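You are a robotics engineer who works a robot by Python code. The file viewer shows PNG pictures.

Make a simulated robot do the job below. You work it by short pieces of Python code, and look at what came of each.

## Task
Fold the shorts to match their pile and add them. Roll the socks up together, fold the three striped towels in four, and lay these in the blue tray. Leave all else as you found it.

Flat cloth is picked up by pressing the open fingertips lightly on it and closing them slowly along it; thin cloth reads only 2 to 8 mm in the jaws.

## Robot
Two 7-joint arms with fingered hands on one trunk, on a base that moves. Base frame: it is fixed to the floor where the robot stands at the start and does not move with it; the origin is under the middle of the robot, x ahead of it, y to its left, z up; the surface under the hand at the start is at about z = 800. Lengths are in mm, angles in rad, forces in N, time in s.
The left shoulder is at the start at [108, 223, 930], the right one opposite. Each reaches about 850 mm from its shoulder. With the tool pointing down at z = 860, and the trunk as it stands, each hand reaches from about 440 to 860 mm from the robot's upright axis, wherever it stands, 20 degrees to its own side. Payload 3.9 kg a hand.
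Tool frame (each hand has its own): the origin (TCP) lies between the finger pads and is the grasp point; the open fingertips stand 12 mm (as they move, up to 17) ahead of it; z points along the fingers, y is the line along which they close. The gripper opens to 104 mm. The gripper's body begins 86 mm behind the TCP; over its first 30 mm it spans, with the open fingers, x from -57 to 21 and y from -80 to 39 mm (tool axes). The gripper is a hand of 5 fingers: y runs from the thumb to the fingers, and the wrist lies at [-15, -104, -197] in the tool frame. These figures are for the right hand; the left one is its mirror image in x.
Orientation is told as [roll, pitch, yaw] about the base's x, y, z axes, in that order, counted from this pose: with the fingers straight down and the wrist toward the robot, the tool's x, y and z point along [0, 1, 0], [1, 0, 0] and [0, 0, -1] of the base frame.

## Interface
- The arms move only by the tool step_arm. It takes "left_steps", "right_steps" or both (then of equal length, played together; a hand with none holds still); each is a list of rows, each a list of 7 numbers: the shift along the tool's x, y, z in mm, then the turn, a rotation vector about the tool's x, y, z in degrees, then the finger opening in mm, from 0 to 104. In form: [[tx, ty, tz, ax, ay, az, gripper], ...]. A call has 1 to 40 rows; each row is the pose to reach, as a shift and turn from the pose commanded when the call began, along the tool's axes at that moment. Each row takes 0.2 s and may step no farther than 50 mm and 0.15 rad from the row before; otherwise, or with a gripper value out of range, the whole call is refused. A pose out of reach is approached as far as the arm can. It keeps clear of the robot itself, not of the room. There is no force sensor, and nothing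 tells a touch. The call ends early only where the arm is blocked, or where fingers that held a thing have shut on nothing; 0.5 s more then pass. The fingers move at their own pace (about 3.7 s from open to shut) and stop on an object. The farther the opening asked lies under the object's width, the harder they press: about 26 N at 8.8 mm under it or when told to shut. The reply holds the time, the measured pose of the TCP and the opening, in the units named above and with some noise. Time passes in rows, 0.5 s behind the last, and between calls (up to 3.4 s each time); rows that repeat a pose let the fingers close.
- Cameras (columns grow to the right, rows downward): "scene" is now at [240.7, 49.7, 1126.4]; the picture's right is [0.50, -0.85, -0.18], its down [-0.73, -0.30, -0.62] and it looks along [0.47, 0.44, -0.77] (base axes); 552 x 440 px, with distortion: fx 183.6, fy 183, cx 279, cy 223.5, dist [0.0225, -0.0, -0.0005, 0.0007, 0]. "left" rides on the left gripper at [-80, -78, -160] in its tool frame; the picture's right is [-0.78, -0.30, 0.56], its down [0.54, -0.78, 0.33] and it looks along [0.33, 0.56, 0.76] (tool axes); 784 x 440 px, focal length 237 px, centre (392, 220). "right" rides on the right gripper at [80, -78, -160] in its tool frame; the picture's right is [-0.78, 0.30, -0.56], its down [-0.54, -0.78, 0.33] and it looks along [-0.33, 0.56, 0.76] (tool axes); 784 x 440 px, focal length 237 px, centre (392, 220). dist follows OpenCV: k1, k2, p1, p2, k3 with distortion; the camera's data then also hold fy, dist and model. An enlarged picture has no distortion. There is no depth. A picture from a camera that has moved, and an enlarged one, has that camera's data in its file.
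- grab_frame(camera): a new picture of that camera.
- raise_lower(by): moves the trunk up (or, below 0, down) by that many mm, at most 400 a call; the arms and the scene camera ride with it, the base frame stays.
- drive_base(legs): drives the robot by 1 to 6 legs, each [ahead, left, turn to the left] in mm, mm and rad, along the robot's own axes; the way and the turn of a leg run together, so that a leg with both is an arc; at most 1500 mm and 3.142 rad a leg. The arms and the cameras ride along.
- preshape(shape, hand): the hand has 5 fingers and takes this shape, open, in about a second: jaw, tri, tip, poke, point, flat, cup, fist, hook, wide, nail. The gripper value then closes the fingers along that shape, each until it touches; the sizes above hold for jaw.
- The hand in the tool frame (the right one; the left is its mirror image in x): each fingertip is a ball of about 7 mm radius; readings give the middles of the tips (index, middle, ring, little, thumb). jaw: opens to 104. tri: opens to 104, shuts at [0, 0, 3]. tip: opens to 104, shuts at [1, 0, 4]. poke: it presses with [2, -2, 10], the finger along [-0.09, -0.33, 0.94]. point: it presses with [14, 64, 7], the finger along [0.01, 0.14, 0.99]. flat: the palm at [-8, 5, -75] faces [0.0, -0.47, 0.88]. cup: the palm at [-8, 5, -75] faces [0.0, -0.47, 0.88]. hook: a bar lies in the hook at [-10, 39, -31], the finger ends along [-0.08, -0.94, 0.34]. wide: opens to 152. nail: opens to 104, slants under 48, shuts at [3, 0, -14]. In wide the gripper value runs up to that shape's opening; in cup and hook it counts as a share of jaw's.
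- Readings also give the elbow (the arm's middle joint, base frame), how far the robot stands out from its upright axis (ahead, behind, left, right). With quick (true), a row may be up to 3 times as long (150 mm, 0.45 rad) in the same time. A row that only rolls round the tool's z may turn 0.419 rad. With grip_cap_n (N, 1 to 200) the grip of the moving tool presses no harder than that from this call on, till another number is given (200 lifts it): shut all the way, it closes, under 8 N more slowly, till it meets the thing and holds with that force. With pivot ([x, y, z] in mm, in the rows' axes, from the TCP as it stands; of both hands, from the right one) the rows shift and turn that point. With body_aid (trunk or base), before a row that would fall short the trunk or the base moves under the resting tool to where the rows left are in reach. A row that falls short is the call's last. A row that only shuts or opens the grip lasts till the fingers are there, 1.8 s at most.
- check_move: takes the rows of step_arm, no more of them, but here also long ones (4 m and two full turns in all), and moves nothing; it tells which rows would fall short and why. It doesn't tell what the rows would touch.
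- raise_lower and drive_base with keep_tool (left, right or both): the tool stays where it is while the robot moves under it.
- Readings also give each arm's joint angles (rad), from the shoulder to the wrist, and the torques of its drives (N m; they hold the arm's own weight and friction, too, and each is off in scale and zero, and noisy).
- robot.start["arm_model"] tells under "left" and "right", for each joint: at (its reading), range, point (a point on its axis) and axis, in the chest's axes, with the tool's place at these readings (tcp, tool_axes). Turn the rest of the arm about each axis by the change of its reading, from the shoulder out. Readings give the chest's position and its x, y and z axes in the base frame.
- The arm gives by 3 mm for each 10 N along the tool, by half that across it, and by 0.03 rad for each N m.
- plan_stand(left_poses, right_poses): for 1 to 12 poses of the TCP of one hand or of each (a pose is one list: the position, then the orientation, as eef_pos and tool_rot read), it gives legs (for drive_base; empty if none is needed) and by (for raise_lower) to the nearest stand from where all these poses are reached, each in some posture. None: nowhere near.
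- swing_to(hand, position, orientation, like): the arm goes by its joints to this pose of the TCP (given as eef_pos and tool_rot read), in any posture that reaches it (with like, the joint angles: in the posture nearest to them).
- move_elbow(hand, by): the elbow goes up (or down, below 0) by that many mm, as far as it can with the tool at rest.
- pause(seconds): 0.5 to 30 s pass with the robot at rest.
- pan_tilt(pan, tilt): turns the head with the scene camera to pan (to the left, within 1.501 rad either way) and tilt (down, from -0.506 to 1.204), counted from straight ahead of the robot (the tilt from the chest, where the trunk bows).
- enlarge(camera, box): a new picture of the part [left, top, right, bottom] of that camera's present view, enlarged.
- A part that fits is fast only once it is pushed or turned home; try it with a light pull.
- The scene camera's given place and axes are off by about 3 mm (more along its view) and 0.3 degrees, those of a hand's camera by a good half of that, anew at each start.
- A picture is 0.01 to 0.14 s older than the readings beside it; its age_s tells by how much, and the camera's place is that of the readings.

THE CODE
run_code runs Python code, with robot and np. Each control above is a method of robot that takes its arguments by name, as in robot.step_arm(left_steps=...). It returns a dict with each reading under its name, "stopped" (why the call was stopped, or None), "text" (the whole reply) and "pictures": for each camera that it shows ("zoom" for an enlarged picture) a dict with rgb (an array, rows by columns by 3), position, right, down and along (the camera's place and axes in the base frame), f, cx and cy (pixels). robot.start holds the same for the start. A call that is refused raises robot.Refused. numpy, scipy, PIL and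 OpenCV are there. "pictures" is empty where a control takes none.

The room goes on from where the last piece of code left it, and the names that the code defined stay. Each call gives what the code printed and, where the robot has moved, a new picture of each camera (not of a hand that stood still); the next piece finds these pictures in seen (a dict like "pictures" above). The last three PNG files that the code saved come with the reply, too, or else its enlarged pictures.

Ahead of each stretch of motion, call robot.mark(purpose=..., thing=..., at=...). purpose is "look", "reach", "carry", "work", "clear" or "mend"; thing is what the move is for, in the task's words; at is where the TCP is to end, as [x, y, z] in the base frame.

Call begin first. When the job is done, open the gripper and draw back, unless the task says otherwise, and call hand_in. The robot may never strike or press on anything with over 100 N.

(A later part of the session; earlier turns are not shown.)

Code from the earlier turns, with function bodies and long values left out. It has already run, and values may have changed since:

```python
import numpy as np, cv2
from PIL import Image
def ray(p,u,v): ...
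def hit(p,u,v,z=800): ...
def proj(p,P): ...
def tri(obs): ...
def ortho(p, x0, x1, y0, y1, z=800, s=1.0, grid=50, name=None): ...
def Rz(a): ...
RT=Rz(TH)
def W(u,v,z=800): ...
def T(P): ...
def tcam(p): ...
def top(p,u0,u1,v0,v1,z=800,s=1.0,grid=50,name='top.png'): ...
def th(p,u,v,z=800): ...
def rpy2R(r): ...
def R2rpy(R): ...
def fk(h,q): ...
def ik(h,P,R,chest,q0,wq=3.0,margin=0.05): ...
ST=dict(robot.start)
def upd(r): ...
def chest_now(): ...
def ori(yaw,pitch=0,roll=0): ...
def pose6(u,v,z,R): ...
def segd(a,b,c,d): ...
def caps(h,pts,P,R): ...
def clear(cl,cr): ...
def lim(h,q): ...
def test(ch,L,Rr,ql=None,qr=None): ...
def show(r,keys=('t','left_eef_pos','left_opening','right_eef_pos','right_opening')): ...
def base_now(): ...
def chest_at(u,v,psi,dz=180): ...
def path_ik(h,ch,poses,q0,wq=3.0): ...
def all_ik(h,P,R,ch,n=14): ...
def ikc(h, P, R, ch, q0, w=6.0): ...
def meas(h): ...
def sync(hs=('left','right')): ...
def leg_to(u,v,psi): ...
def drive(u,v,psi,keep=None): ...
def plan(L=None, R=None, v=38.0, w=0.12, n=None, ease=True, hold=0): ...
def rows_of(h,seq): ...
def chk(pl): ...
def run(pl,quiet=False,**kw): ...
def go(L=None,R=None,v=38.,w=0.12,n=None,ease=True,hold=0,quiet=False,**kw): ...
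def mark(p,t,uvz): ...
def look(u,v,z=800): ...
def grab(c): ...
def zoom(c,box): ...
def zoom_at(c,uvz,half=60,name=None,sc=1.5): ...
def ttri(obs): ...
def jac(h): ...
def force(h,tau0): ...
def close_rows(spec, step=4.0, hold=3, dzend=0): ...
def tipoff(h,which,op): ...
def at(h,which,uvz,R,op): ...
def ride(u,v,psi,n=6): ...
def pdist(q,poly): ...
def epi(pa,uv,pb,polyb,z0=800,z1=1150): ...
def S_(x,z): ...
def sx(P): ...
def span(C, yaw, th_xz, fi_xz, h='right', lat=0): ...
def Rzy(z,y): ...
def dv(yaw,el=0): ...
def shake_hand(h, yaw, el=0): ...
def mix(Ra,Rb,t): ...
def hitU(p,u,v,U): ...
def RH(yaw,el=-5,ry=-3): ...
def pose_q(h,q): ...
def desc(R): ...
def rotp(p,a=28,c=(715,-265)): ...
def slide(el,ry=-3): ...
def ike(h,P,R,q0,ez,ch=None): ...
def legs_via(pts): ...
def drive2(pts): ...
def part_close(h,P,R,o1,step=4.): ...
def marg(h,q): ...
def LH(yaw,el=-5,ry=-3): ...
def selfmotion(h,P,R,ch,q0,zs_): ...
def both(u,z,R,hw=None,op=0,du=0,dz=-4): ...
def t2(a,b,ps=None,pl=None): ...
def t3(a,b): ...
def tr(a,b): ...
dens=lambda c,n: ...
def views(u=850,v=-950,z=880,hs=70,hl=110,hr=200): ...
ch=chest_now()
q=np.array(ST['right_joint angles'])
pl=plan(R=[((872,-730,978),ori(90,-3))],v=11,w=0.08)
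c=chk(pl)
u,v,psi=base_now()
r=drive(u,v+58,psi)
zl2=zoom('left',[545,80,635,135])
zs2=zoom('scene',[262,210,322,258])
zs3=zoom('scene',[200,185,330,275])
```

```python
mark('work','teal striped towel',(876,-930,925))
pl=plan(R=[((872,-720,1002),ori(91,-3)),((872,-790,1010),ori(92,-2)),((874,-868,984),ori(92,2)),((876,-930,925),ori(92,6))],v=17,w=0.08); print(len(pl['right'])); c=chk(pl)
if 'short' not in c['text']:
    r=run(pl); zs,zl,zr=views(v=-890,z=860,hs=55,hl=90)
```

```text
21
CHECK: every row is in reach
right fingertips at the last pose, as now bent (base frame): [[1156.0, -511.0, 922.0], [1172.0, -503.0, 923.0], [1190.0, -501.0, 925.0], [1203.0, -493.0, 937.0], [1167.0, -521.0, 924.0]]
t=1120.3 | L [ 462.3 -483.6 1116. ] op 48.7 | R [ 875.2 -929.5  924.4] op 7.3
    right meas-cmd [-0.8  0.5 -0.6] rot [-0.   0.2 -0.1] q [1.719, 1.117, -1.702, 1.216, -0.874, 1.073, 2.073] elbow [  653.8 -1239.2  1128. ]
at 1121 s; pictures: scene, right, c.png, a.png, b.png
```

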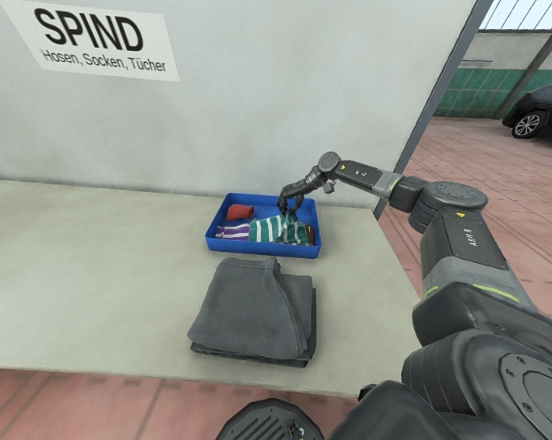

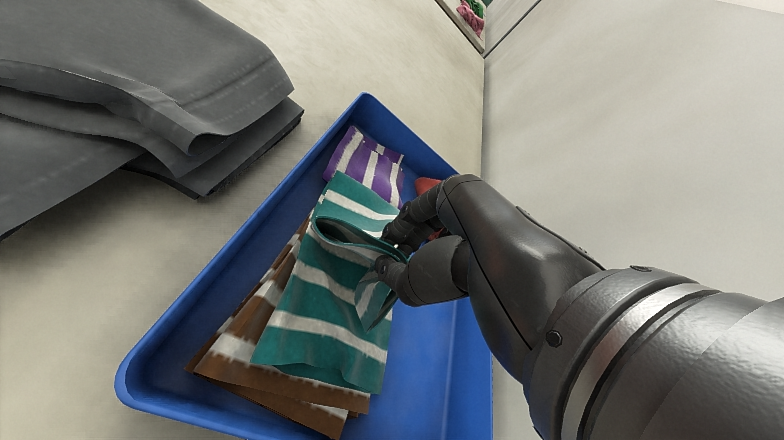

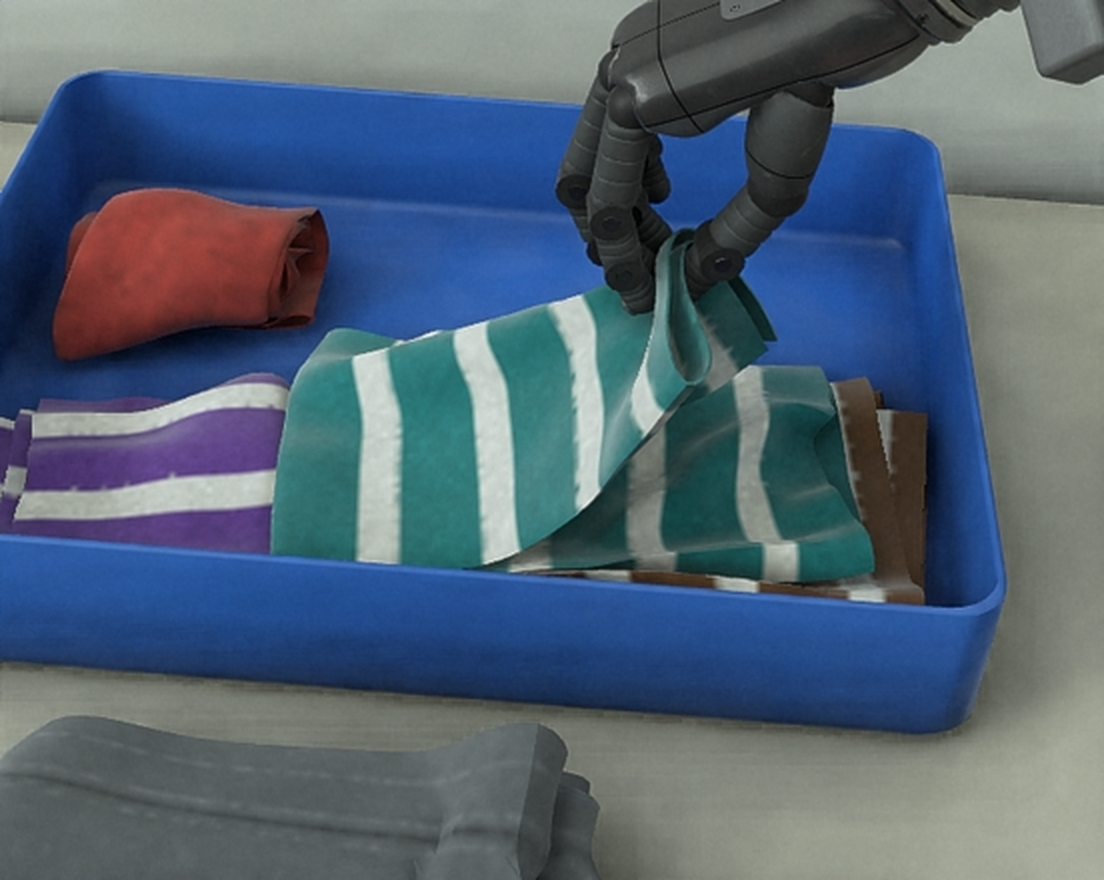

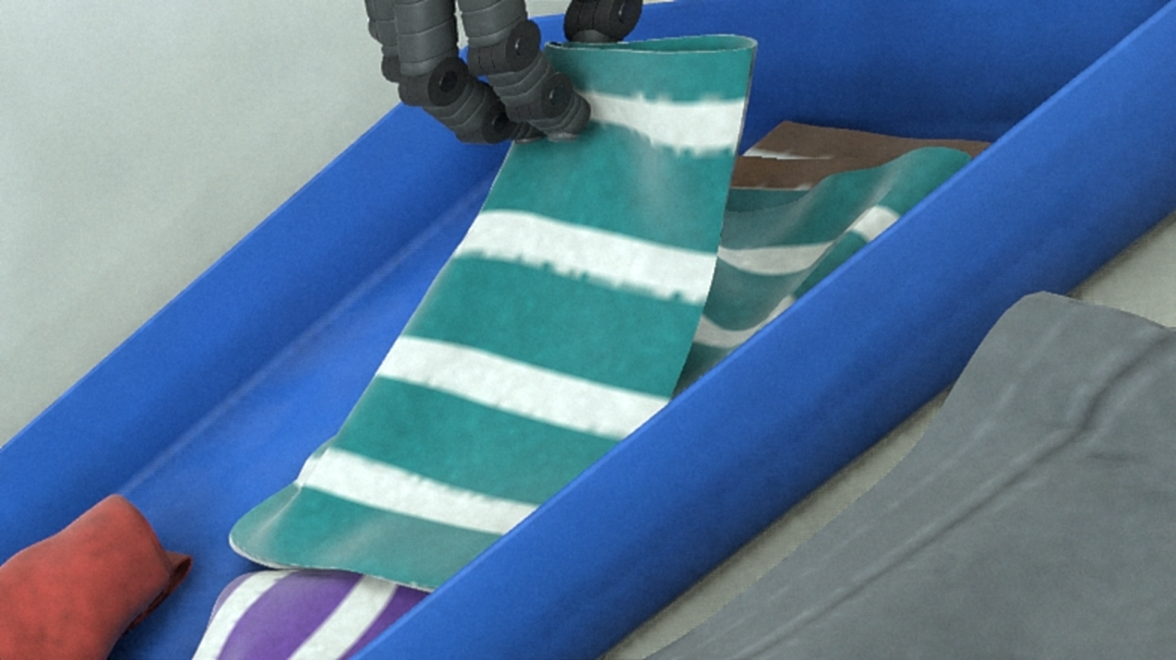

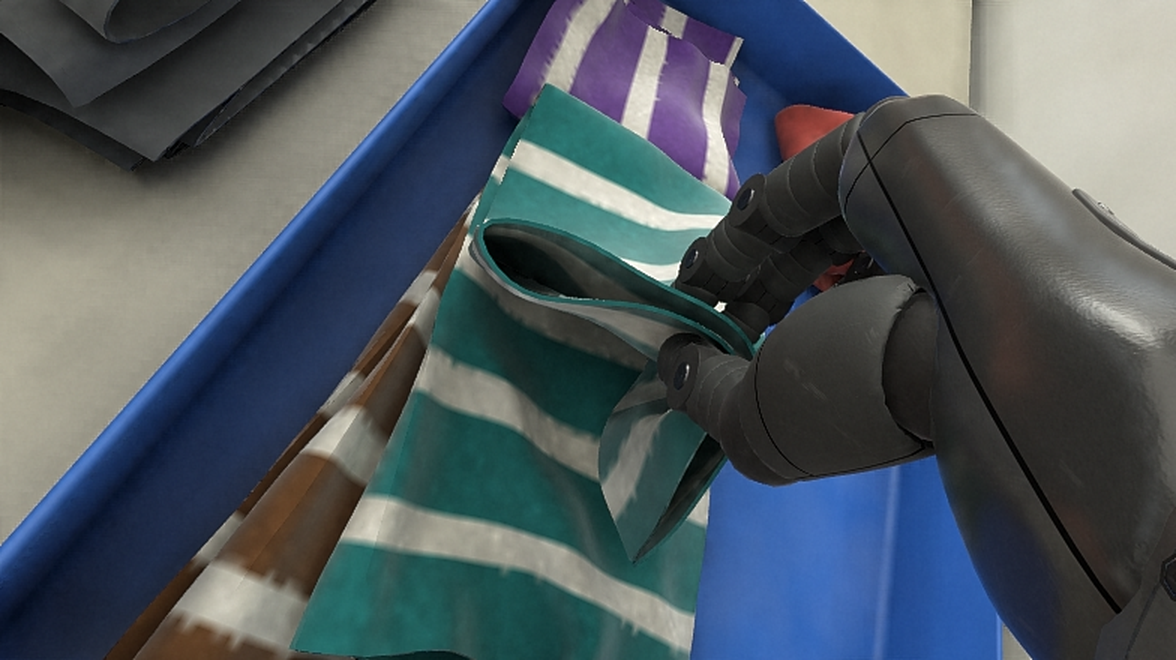

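```python
print('hem corner',ttri([(zs,765/2,349/2),(zr,635/1.5,560/1.5)]))
print('fold-edge top corner',ttri([(zs,695/2,384/2),(zr,478/1.5,235/1.5),(zl,757/1.5,40/1.5)]))
print('lower near end',ttri([(zs,873/2,570/2),(zr,293/1.5,650/1.5)]))
pR=seen['right']
print('lower far end',ttri([(zs,822/2,367/2),(pR,379,393)]))
print('fold near',th(zr,547/1.5,85/1.5,830),'fold far',ttri([(zs,328/2,330/2),(zl,232/1.5,538/1.5)]))
print(ST['right_fingertips'])
zr2=zoom('right',[230,280,430,420]); Image.fromarray(zr2['rgb']).resize((1176,660),Image.LANCZOS).save('b.png')
```

```text
hem corner (array([ 900.5, -969.7,  878.2]), array([0.9, 0.9]))
fold-edge top corner (array([ 807. , -939.8,  935.4]), array([1.4, 1.4, 1.1]))
lower near end (array([  835.1, -1017.1,   822.9]), array([1.8, 1.8]))
lower far end (array([  966.2, -1001.5,   819. ]), array([1.8, 1.8]))
fold near [ 804.1 -784.6  830. ] fold far (array([ 947.7, -782.2,  829.7]), array([1.3, 1.3]))
[[6.8, 11.6, 3.4], [-10.6, 10.4, 3.1], [-27.8, 6.4, -0.2], [-42.6, 8.4, -11.8], [1.2, -3.0, -0.2]]
at 1121 s; pictures: b.png
```

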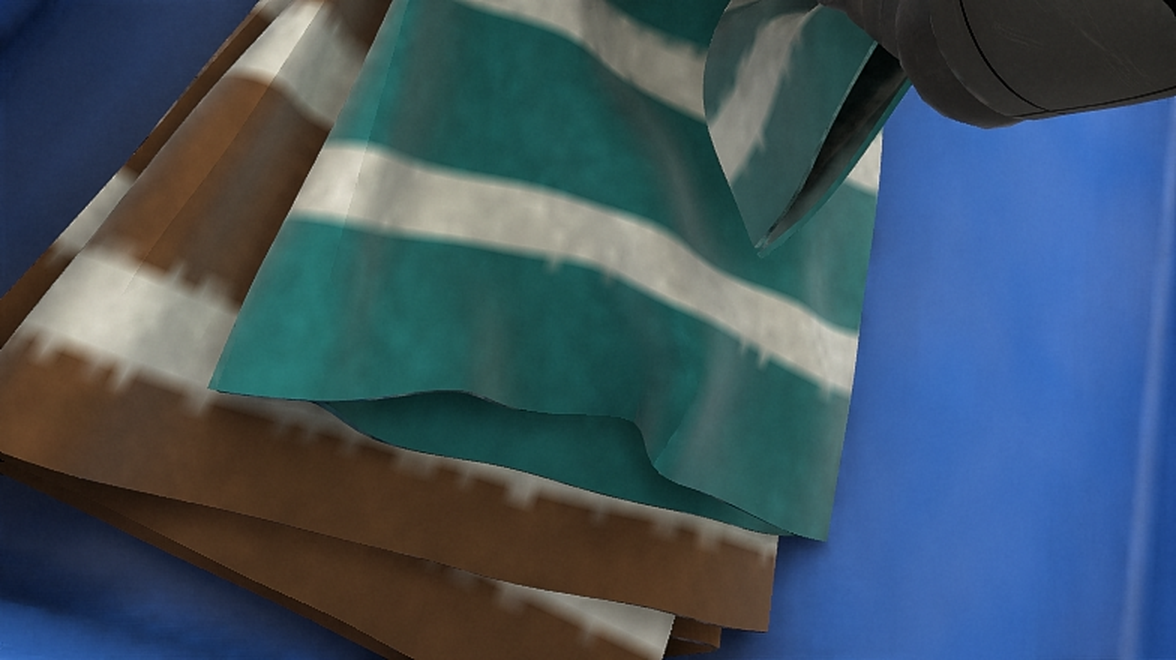

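```python
mark('work','teal striped towel',(893,-918,912))
pl=plan(R=[((893,-918,912),ori(94,-28))],v=12,w=0.10); print(len(pl['right'])); c=chk(pl)
if 'short' not in c['text']:
    r=run(pl); zs,zl,zr=views(v=-890,z=860,hs=55,hl=90)
```

```text
8
CHECK: every row is in reach
right fingertips at the last pose, as now bent (base frame): [[1168.0, -497.0, 903.0], [1184.0, -488.0, 904.0], [1200.0, -483.0, 909.0], [1210.0, -469.0, 918.0], [1178.0, -503.0, 913.0]]
t=1123.3 | L [ 462.  -483.1 1116. ] op 48.7 | R [ 891.7 -917.5  911.7] op 7.3
    right meas-cmd [-1.3  0.5 -0.3] rot [ 0.1  0.2 -0. ] q [1.859, 0.73, -1.957, 0.941, -1.178, 1.356, 2.278] elbow [  680.5 -1119.2  1164. ]
at 1123 s; pictures: scene, right, c.png, a.png, b.png
```

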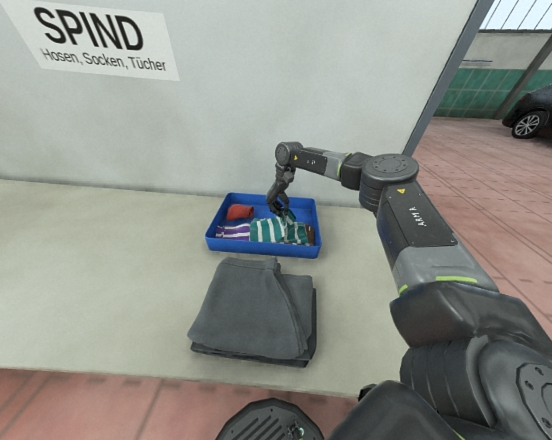

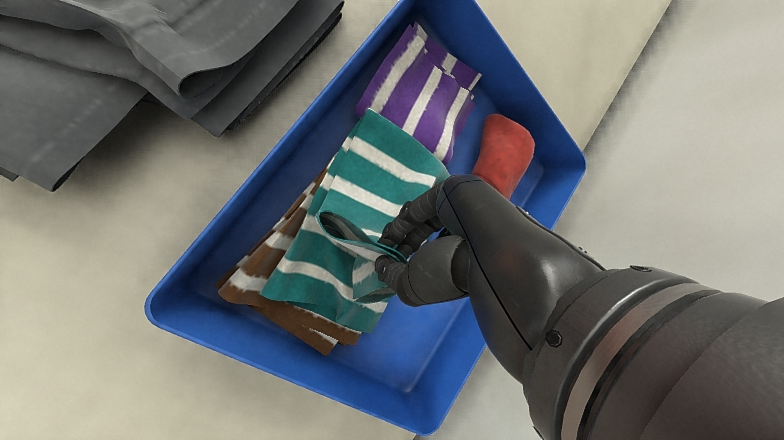

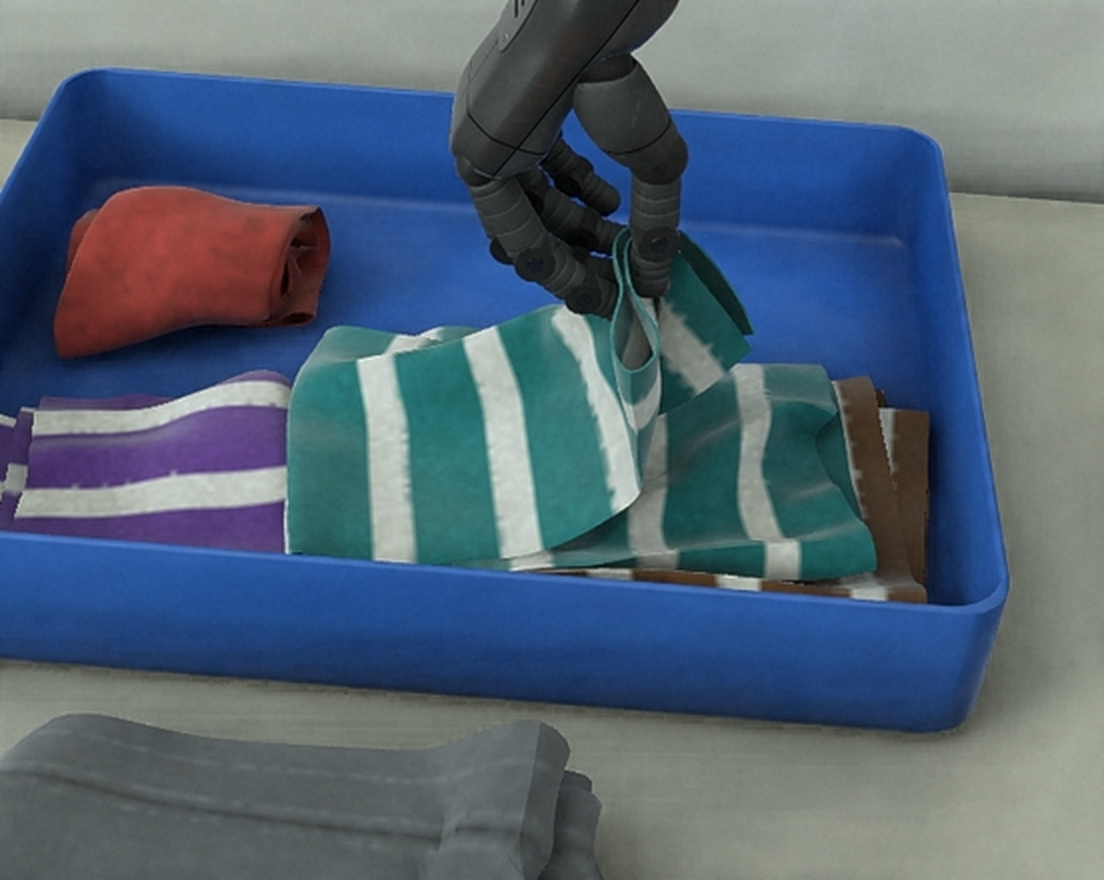

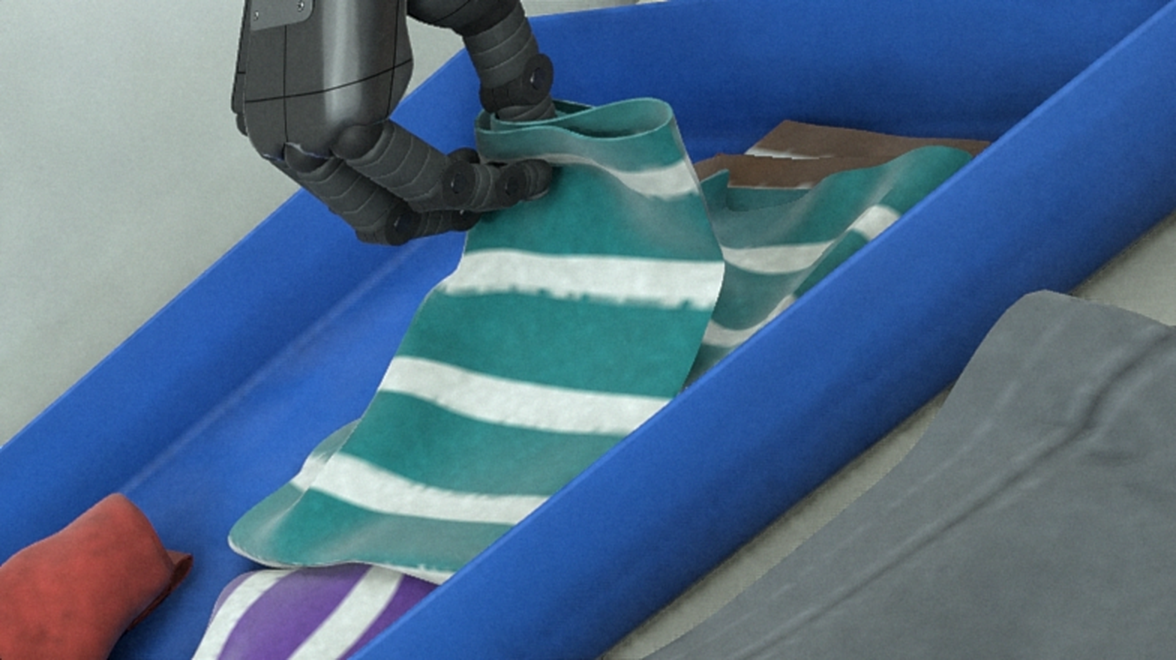

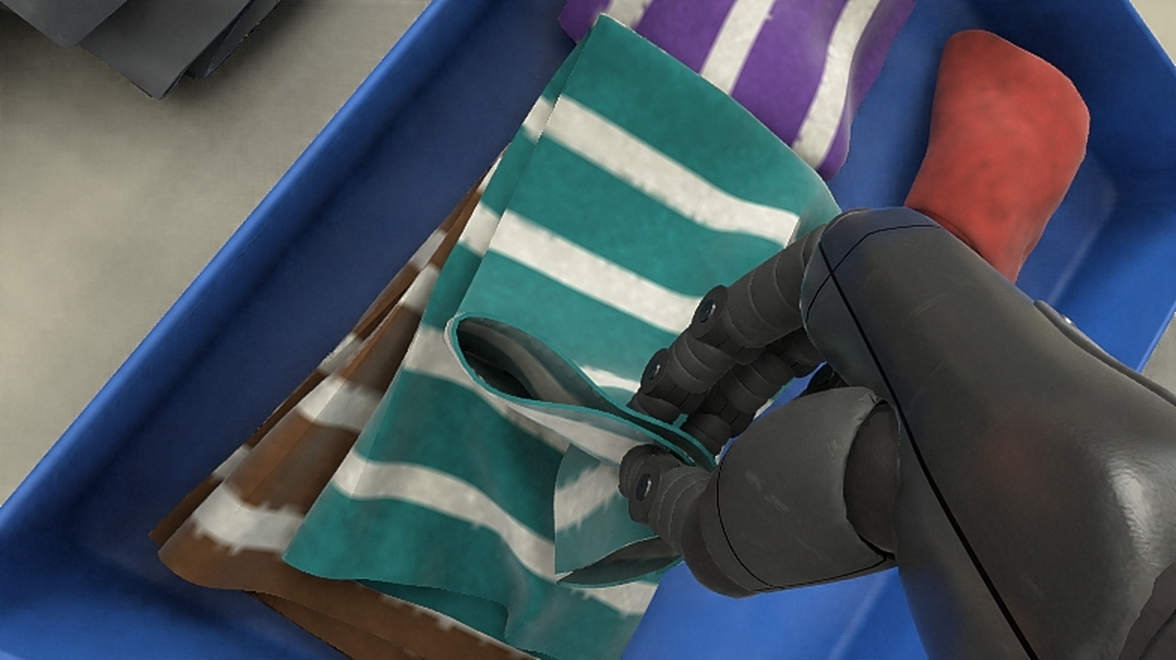

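```python
mark('mend','teal striped towel',(935,-895,965))
pl=plan(R=[((888,-885,965),ori(93,-18)),((900,-850,1000),ori(92,-10)),((925,-870,985),ori(92,-2)),((938,-895,958),ori(92,2))],v=16,w=0.10); print(len(pl['right'])); c=chk(pl)
if 'short' not in c['text']:
    r=run(pl); zs,zl,zr=views(v=-890,z=870,hs=55,hl=90)
```

```text
15
CHECK: every row is in reach
right fingertips at the last pose, as now bent (base frame): [[1199.0, -455.0, 954.0], [1216.0, -447.0, 955.0], [1233.0, -445.0, 958.0], [1246.0, -436.0, 970.0], [1211.0, -465.0, 957.0]]
t=1126.8 | L [ 462.1 -483.6 1116.2] op 48.7 | R [ 937.6 -895.5  957.4] op 7.3
    right meas-cmd [-0.4 -0.5 -0.6] rot [ 0.2 -0.  -0.2] q [1.751, 0.801, -1.665, 0.691, -0.89, 1.295, 1.977] elbow [  681.4 -1140.2  1141. ]
at 1127 s; pictures: scene, right, c.png, a.png, b.png
```

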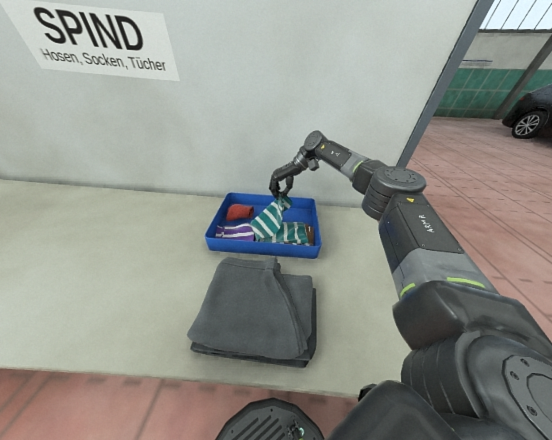

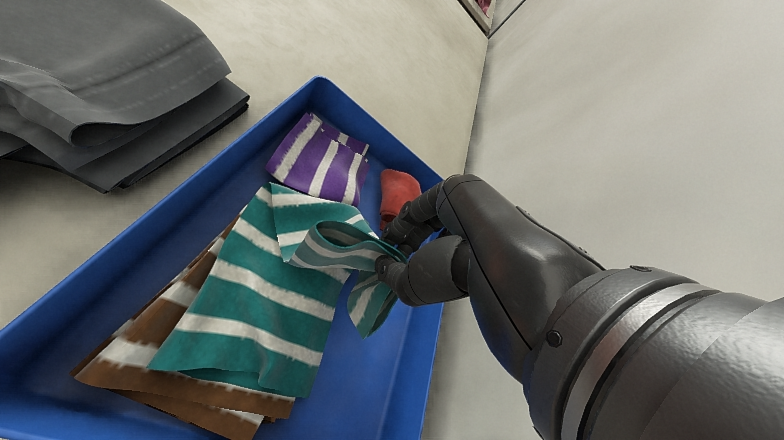

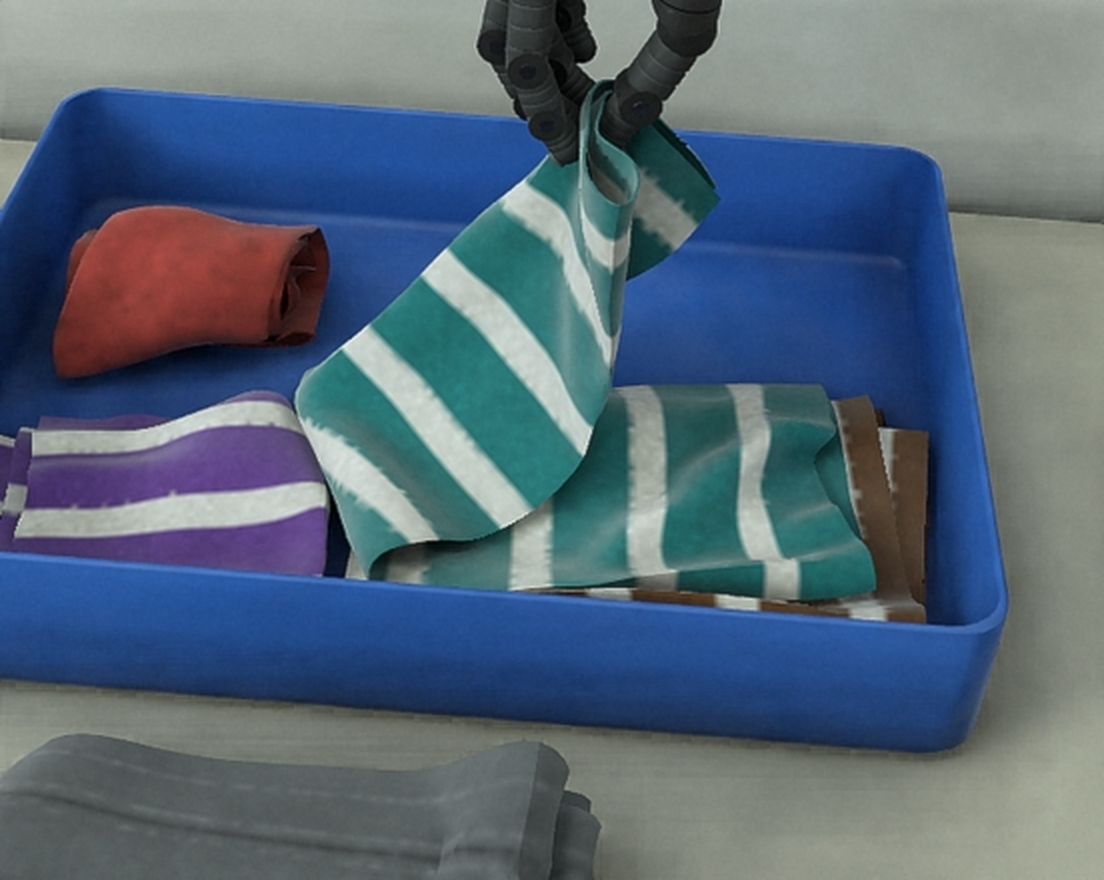

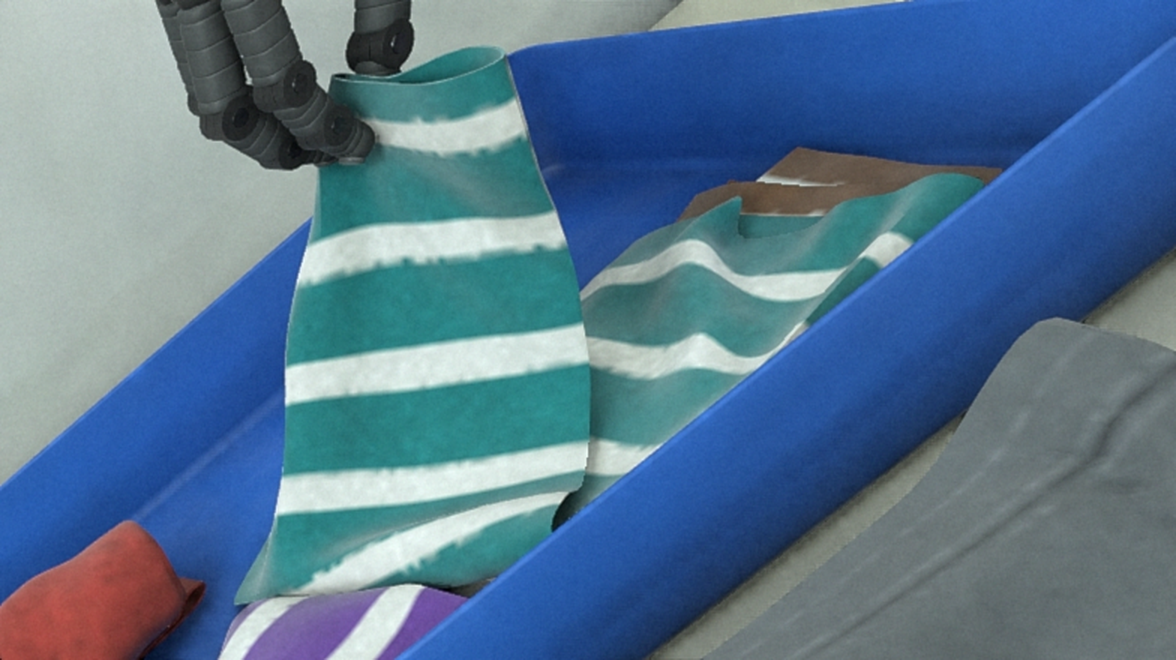

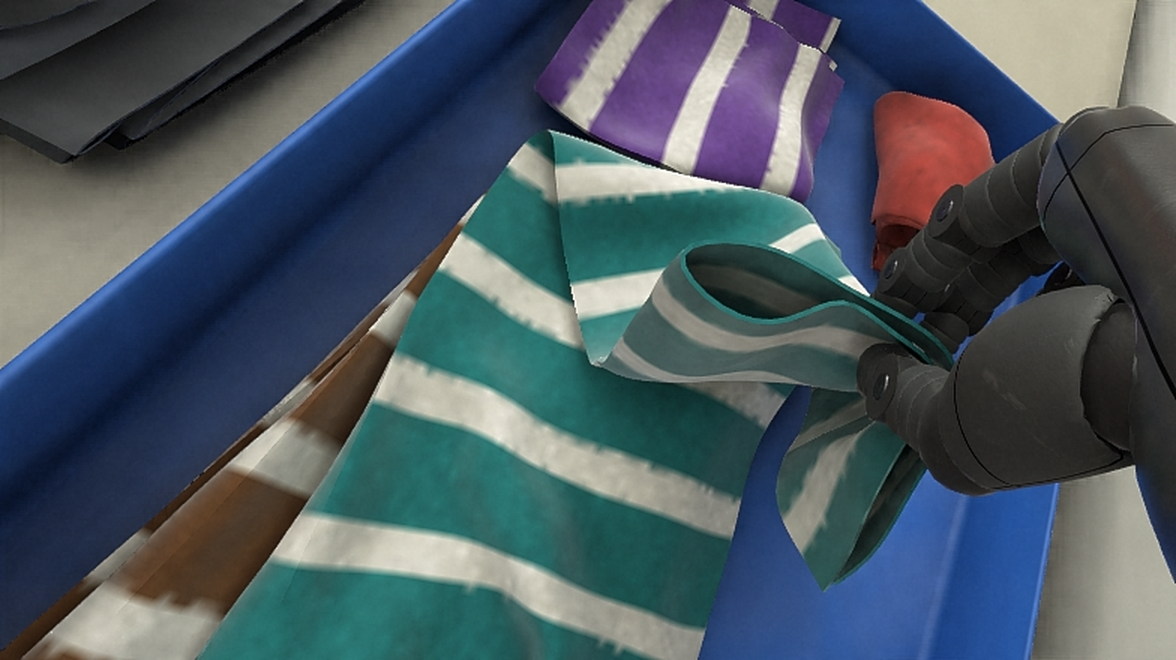

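```python
mark('mend','teal striped towel',(875,-678,990))
pl=plan(R=[((905,-860,985),ori(92,-2)),((875,-808,995),ori(94,-4))],v=18,w=0.10); print(len(pl['right'])); c=chk(pl)
if 'short' not in c['text']:
    r=run(pl)
    u,v,psi=base_now()
    r=drive(u,v+132,psi)
    r=robot.raise_lower(by=-60,keep_tool='right'); upd(r); show(r); sync(); print(r.get('stopped'))
    look(860,-850,850)
    zs,zl,zr=views(v=-840,z=870,hs=70,hl=130)
```

```text
9
CHECK: every row is in reach
right fingertips at the last pose, as now bent (base frame): [[1108.0, -400.0, 990.0], [1124.0, -392.0, 991.0], [1141.0, -388.0, 994.0], [1153.0, -378.0, 1006.0], [1119.0, -409.0, 995.0]]
t=1129.7 | L [ 461.9 -483.1 1116.1] op 48.7 | R [ 873.8 -808.2  994.5] op 7.3
    right meas-cmd [-1.2 -0.2 -0.5] rot [ 0.2 -0.  -0.3] q [1.869, 0.712, -1.728, 0.944, -1.012, 1.244, 2.306] elbow [  679.6 -1113.4  1172. ]
t=1132.0 | L [ 462.4 -351.3 1116.3] op 48.7 | R [ 874.6 -675.6  994.7] op 7.3
base [ 196.  -811.7   35.9]
t=1134.1 | L [ 461.9 -351.4 1056.9] op 48.7 | R [ 874.5 -675.9  995.7] op 7.3
None
at 1136 s; pictures: scene, right, left, c.png, a.png, b.png
```

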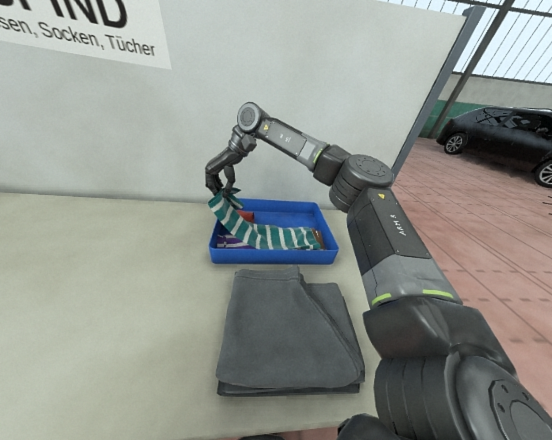

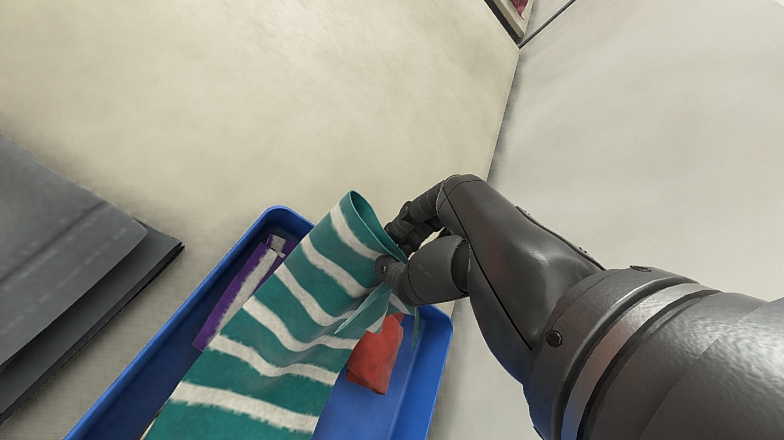

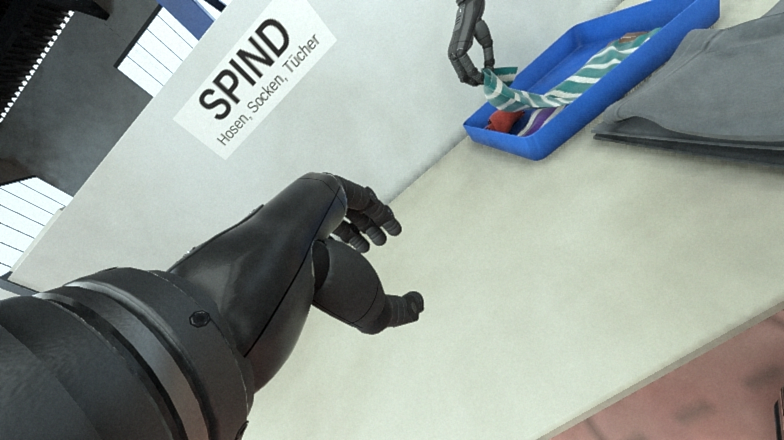

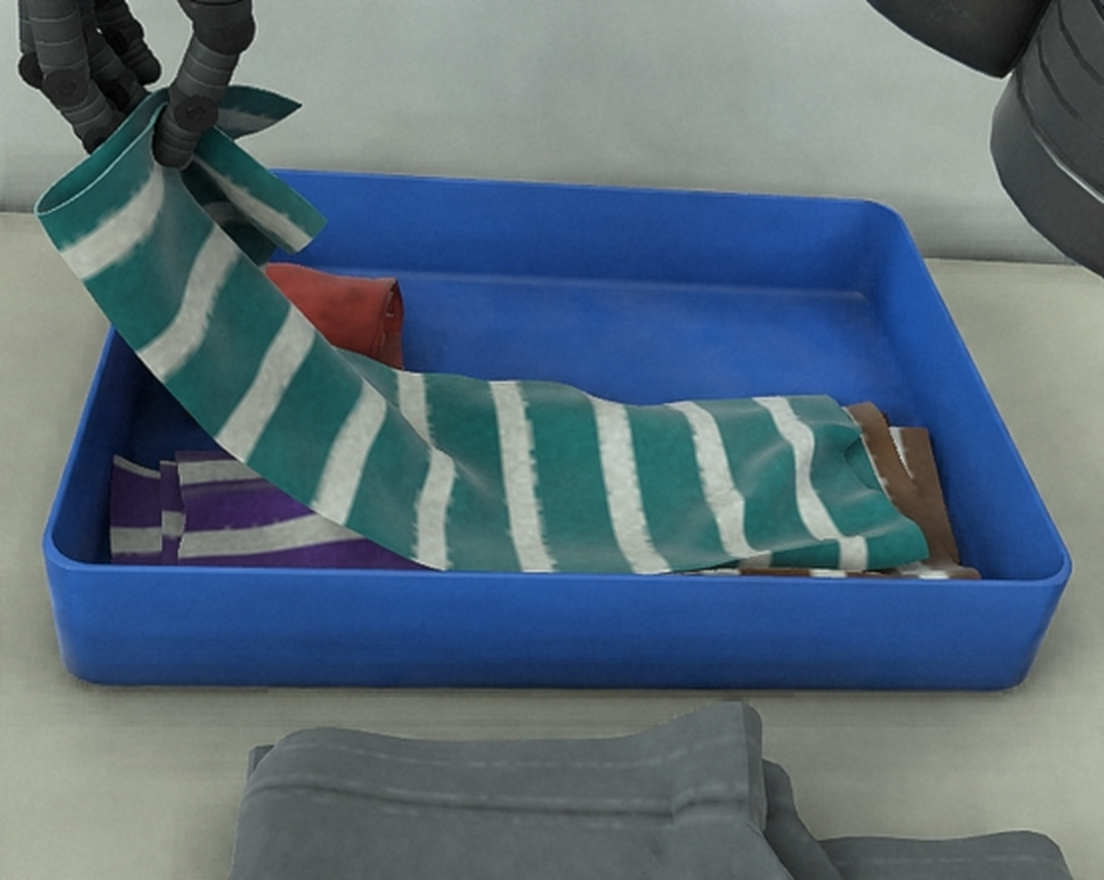

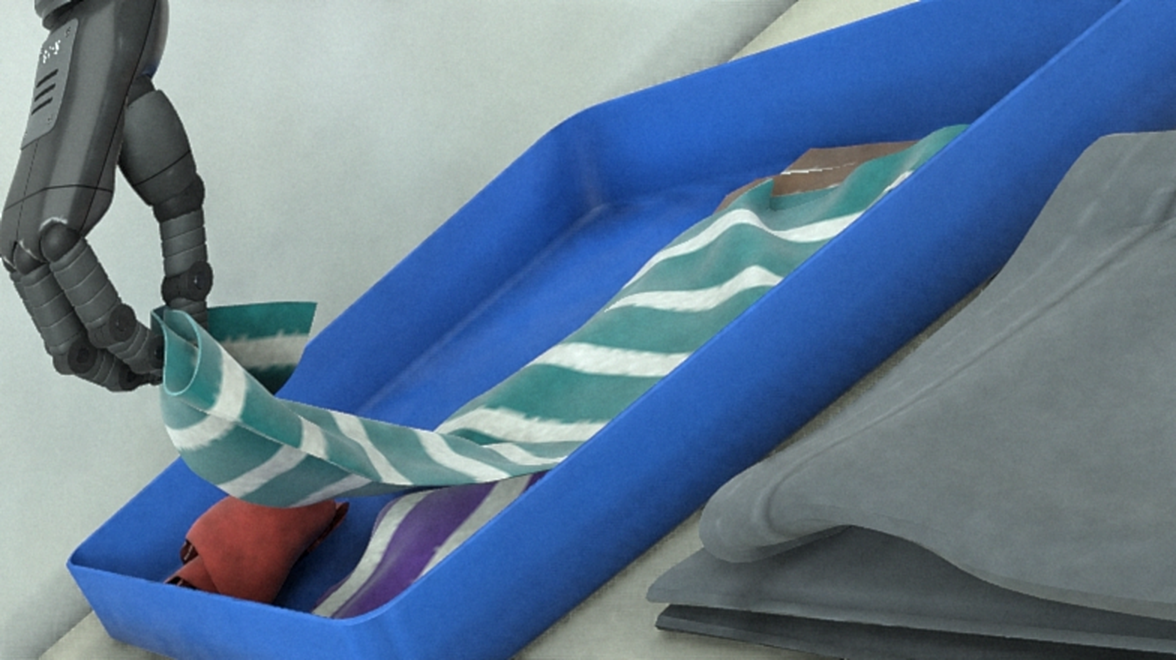

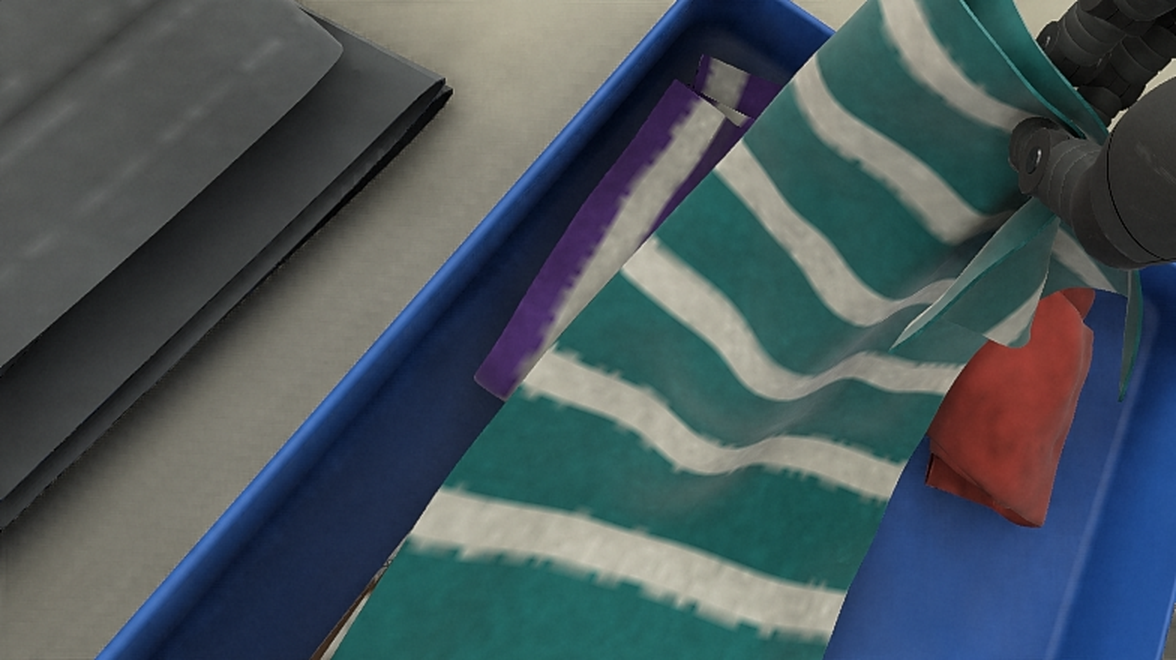

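```python
print(ST['right_joint angles'])
ch=chest_now(); q=np.array(ST['right_joint angles'])
for p,R in[((865,-685,965),ori(94,-35,0)),((865,-685,965),ori(94,-35,10)),((865,-685,965),ori(94,-20,12)),((860,-690,960),ori(94,-30,8))]:
    q_,e,pts=ikc('right',W(*p),R,ch,q); print(p,np.round(q_,2),round(e,1))
print(ttri([(zs,327/2,220/2),(zr,890/1.5,348/1.5),(zl,316/1.5,302/1.5)]), ttri([(zs,302/2,105/2),(zr,1122/1.5,400/1.5)]))
```

```text
[2.065, 0.742, -1.7, 0.998, -1.028, 1.354, 2.388]
(865, -685, 965) [ 2.   0.4 -1.8  0.8 -1.3  1.7  2.4] 0.1
(865, -685, 965) [ 2.   0.3 -1.8  0.3 -1.3  1.8  2.3] 0.8
(865, -685, 965) [ 2.   0.5 -1.8  0.6 -1.   1.7  2.4] 0.1
(860, -690, 960) [ 2.   0.5 -1.8  0.7 -1.1  1.7  2.4] 0.1
(array([ 870. , -737. ,  969.6]), array([0.4, 2. , 1.6])) (array([ 929.8, -722. ,  990.5]), array([0.8, 0.8]))
at 1136 s; pictures: none, as the robot has not moved
```

```python
mark('mend','teal striped towel',(865,-685,960))
pl=plan(R=[((858,-682,985),ori(98,-12,20)),((860,-683,972),ori(100,-28,11)),((865,-685,960),ori(100,-38,3))],v=14,w=0.12); print(len(pl['right'])); c=chk(pl)
if 'short' not in c['text']:
    r=run(pl); zs,zl,zr=views(v=-790,z=890,hs=60,hl=100)
```

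```text
10
CHECK: every row is in reach
right fingertips at the last pose, as now bent (base frame): [[1053.0, -295.0, 950.0], [1069.0, -285.0, 950.0], [1084.0, -278.0, 954.0], [1093.0, -262.0, 961.0], [1063.0, -299.0, 961.0]]
t=1138.0 | L [ 462.1 -350.7 1055.9] op 48.7 | R [ 865.2 -683.8  958.8] op 7.3
    right meas-cmd [ 0.2  1.2 -1.2] rot [ 0.1  0.  -0.1] q [2.049, 0.37, -1.92, 0.656, -1.197, 1.705, 2.313] elbow [ 676.2 -863.5 1144. ]
at 1139 s; pictures: scene, right, c.png, a.png, b.png
```

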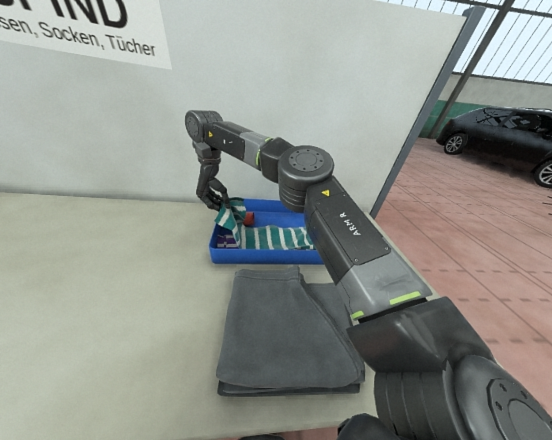

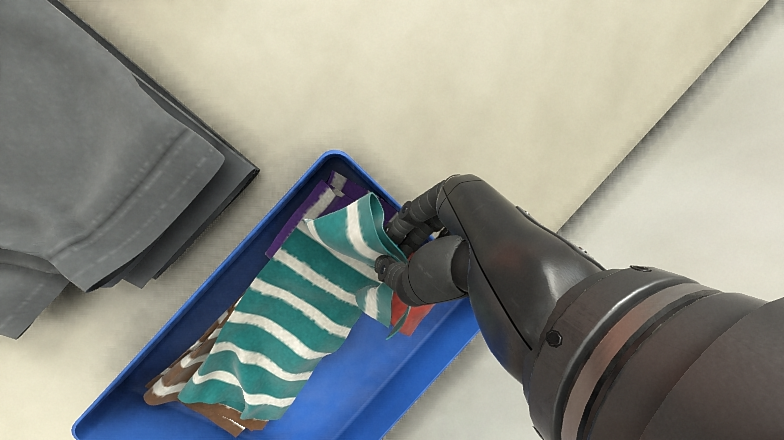

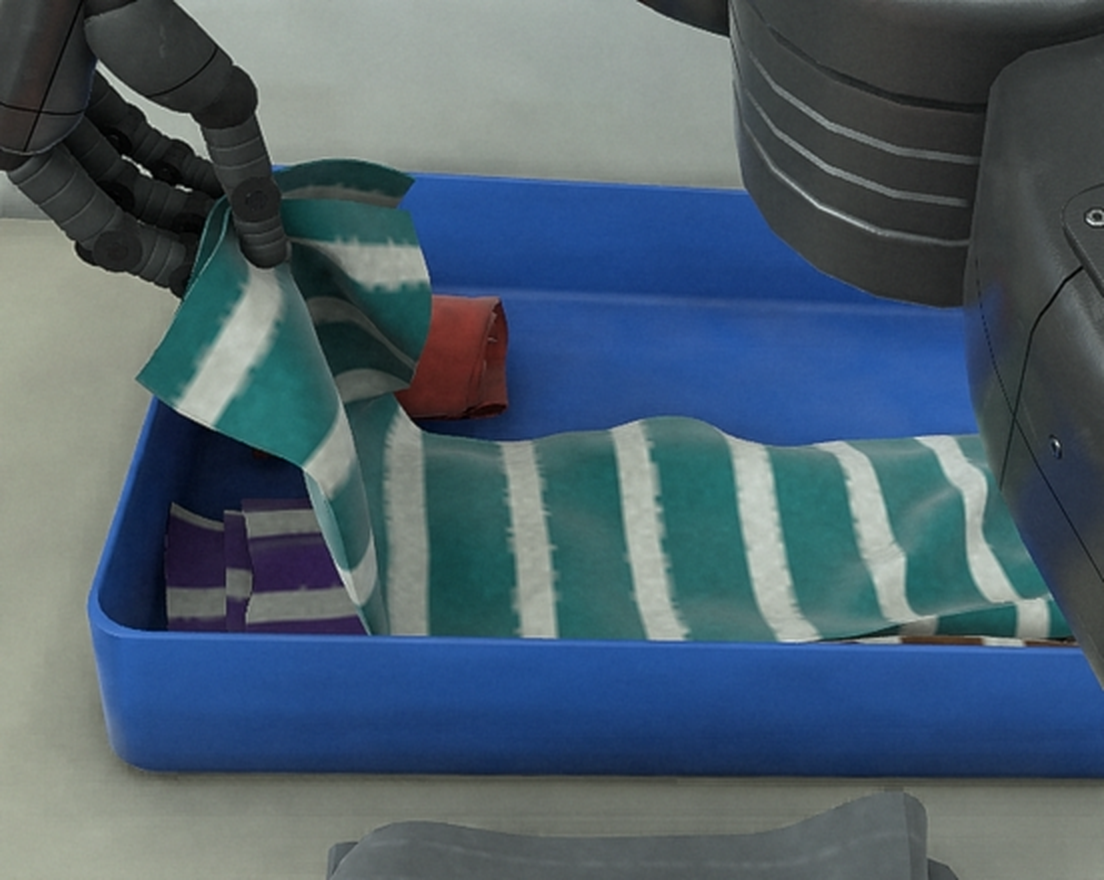

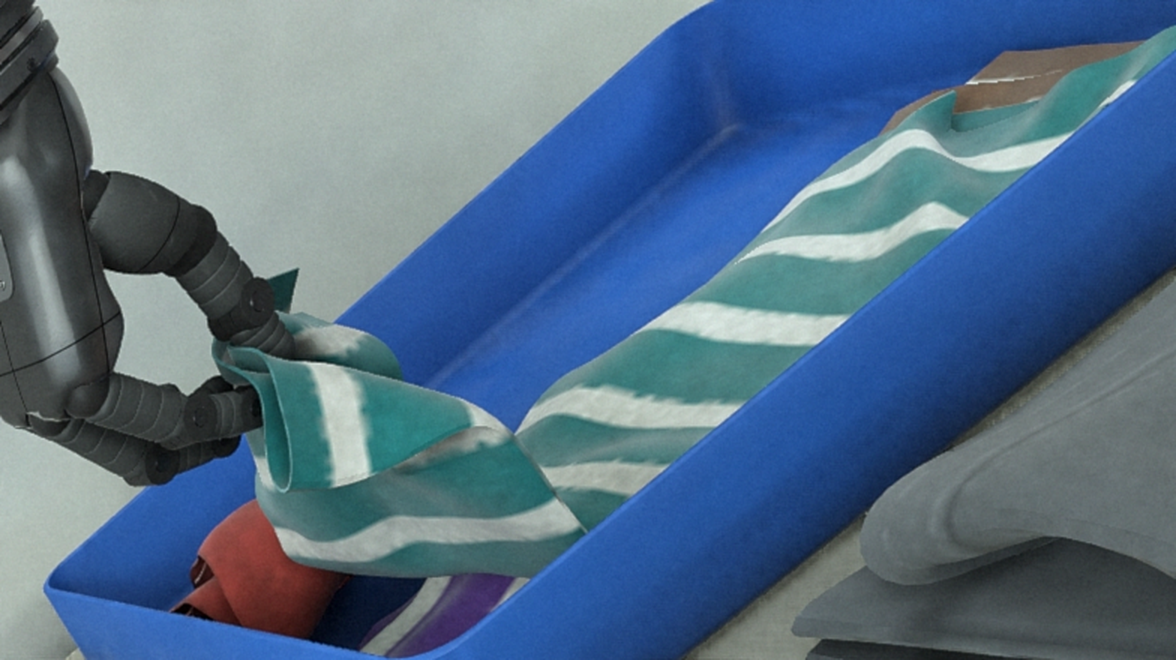

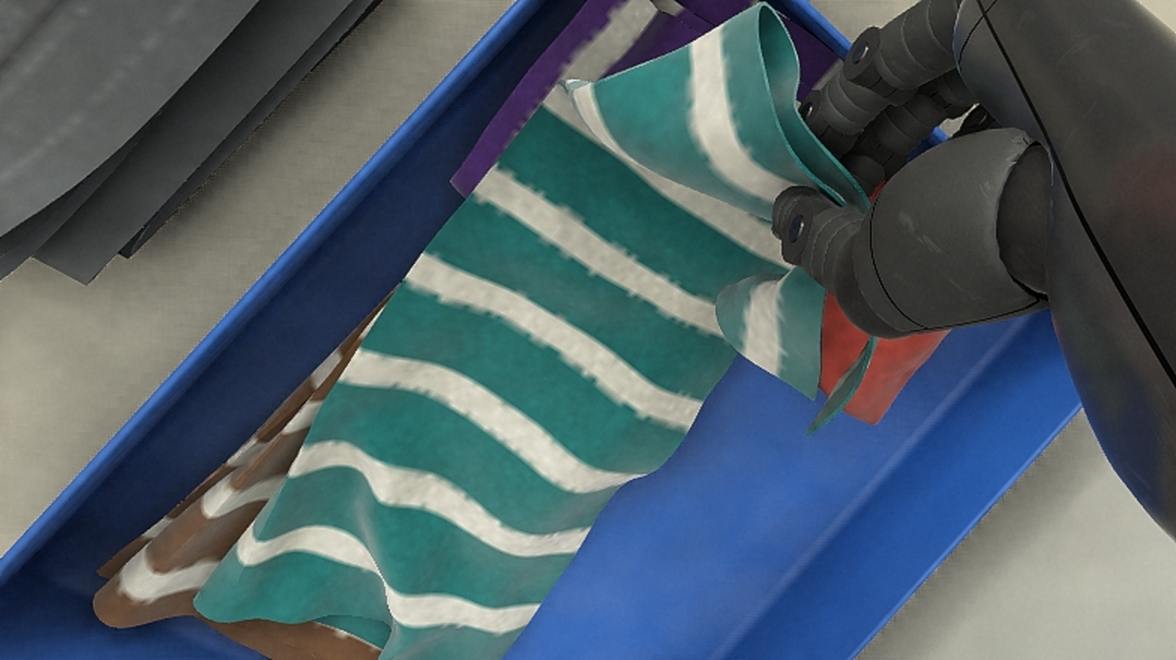

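```python
mark('mend','teal striped towel',(866,-612,908))
pl=plan(R=[((866,-650,945),ori(96,-25,8)),((866,-612,908),ori(94,-15,10))],v=12,w=0.10); print(len(pl['right'])); c=chk(pl)
if 'short' not in c['text']:
    r=run(pl); zs,zl,zr=views(v=-720,z=880,hs=60,hl=100)
```

```text
10
CHECK: every row is in reach
right fingertips at the last pose, as now bent (base frame): [[1024.0, -223.0, 902.0], [1041.0, -215.0, 900.0], [1058.0, -212.0, 901.0], [1071.0, -200.0, 909.0], [1036.0, -231.0, 908.0]]
t=1141.8 | L [ 462.1 -350.7 1056. ] op 48.7 | R [ 866.3 -611.4  907.8] op 7.3
    right meas-cmd [ 0.3  0.6 -0.2] rot [0.1 0.1 0. ] q [1.881, 0.351, -1.735, 0.468, -1.012, 1.51, 2.321] elbow [ 681.6 -850.6 1097. ]
at 1142 s; pictures: scene, right, c.png, a.png, b.png
```

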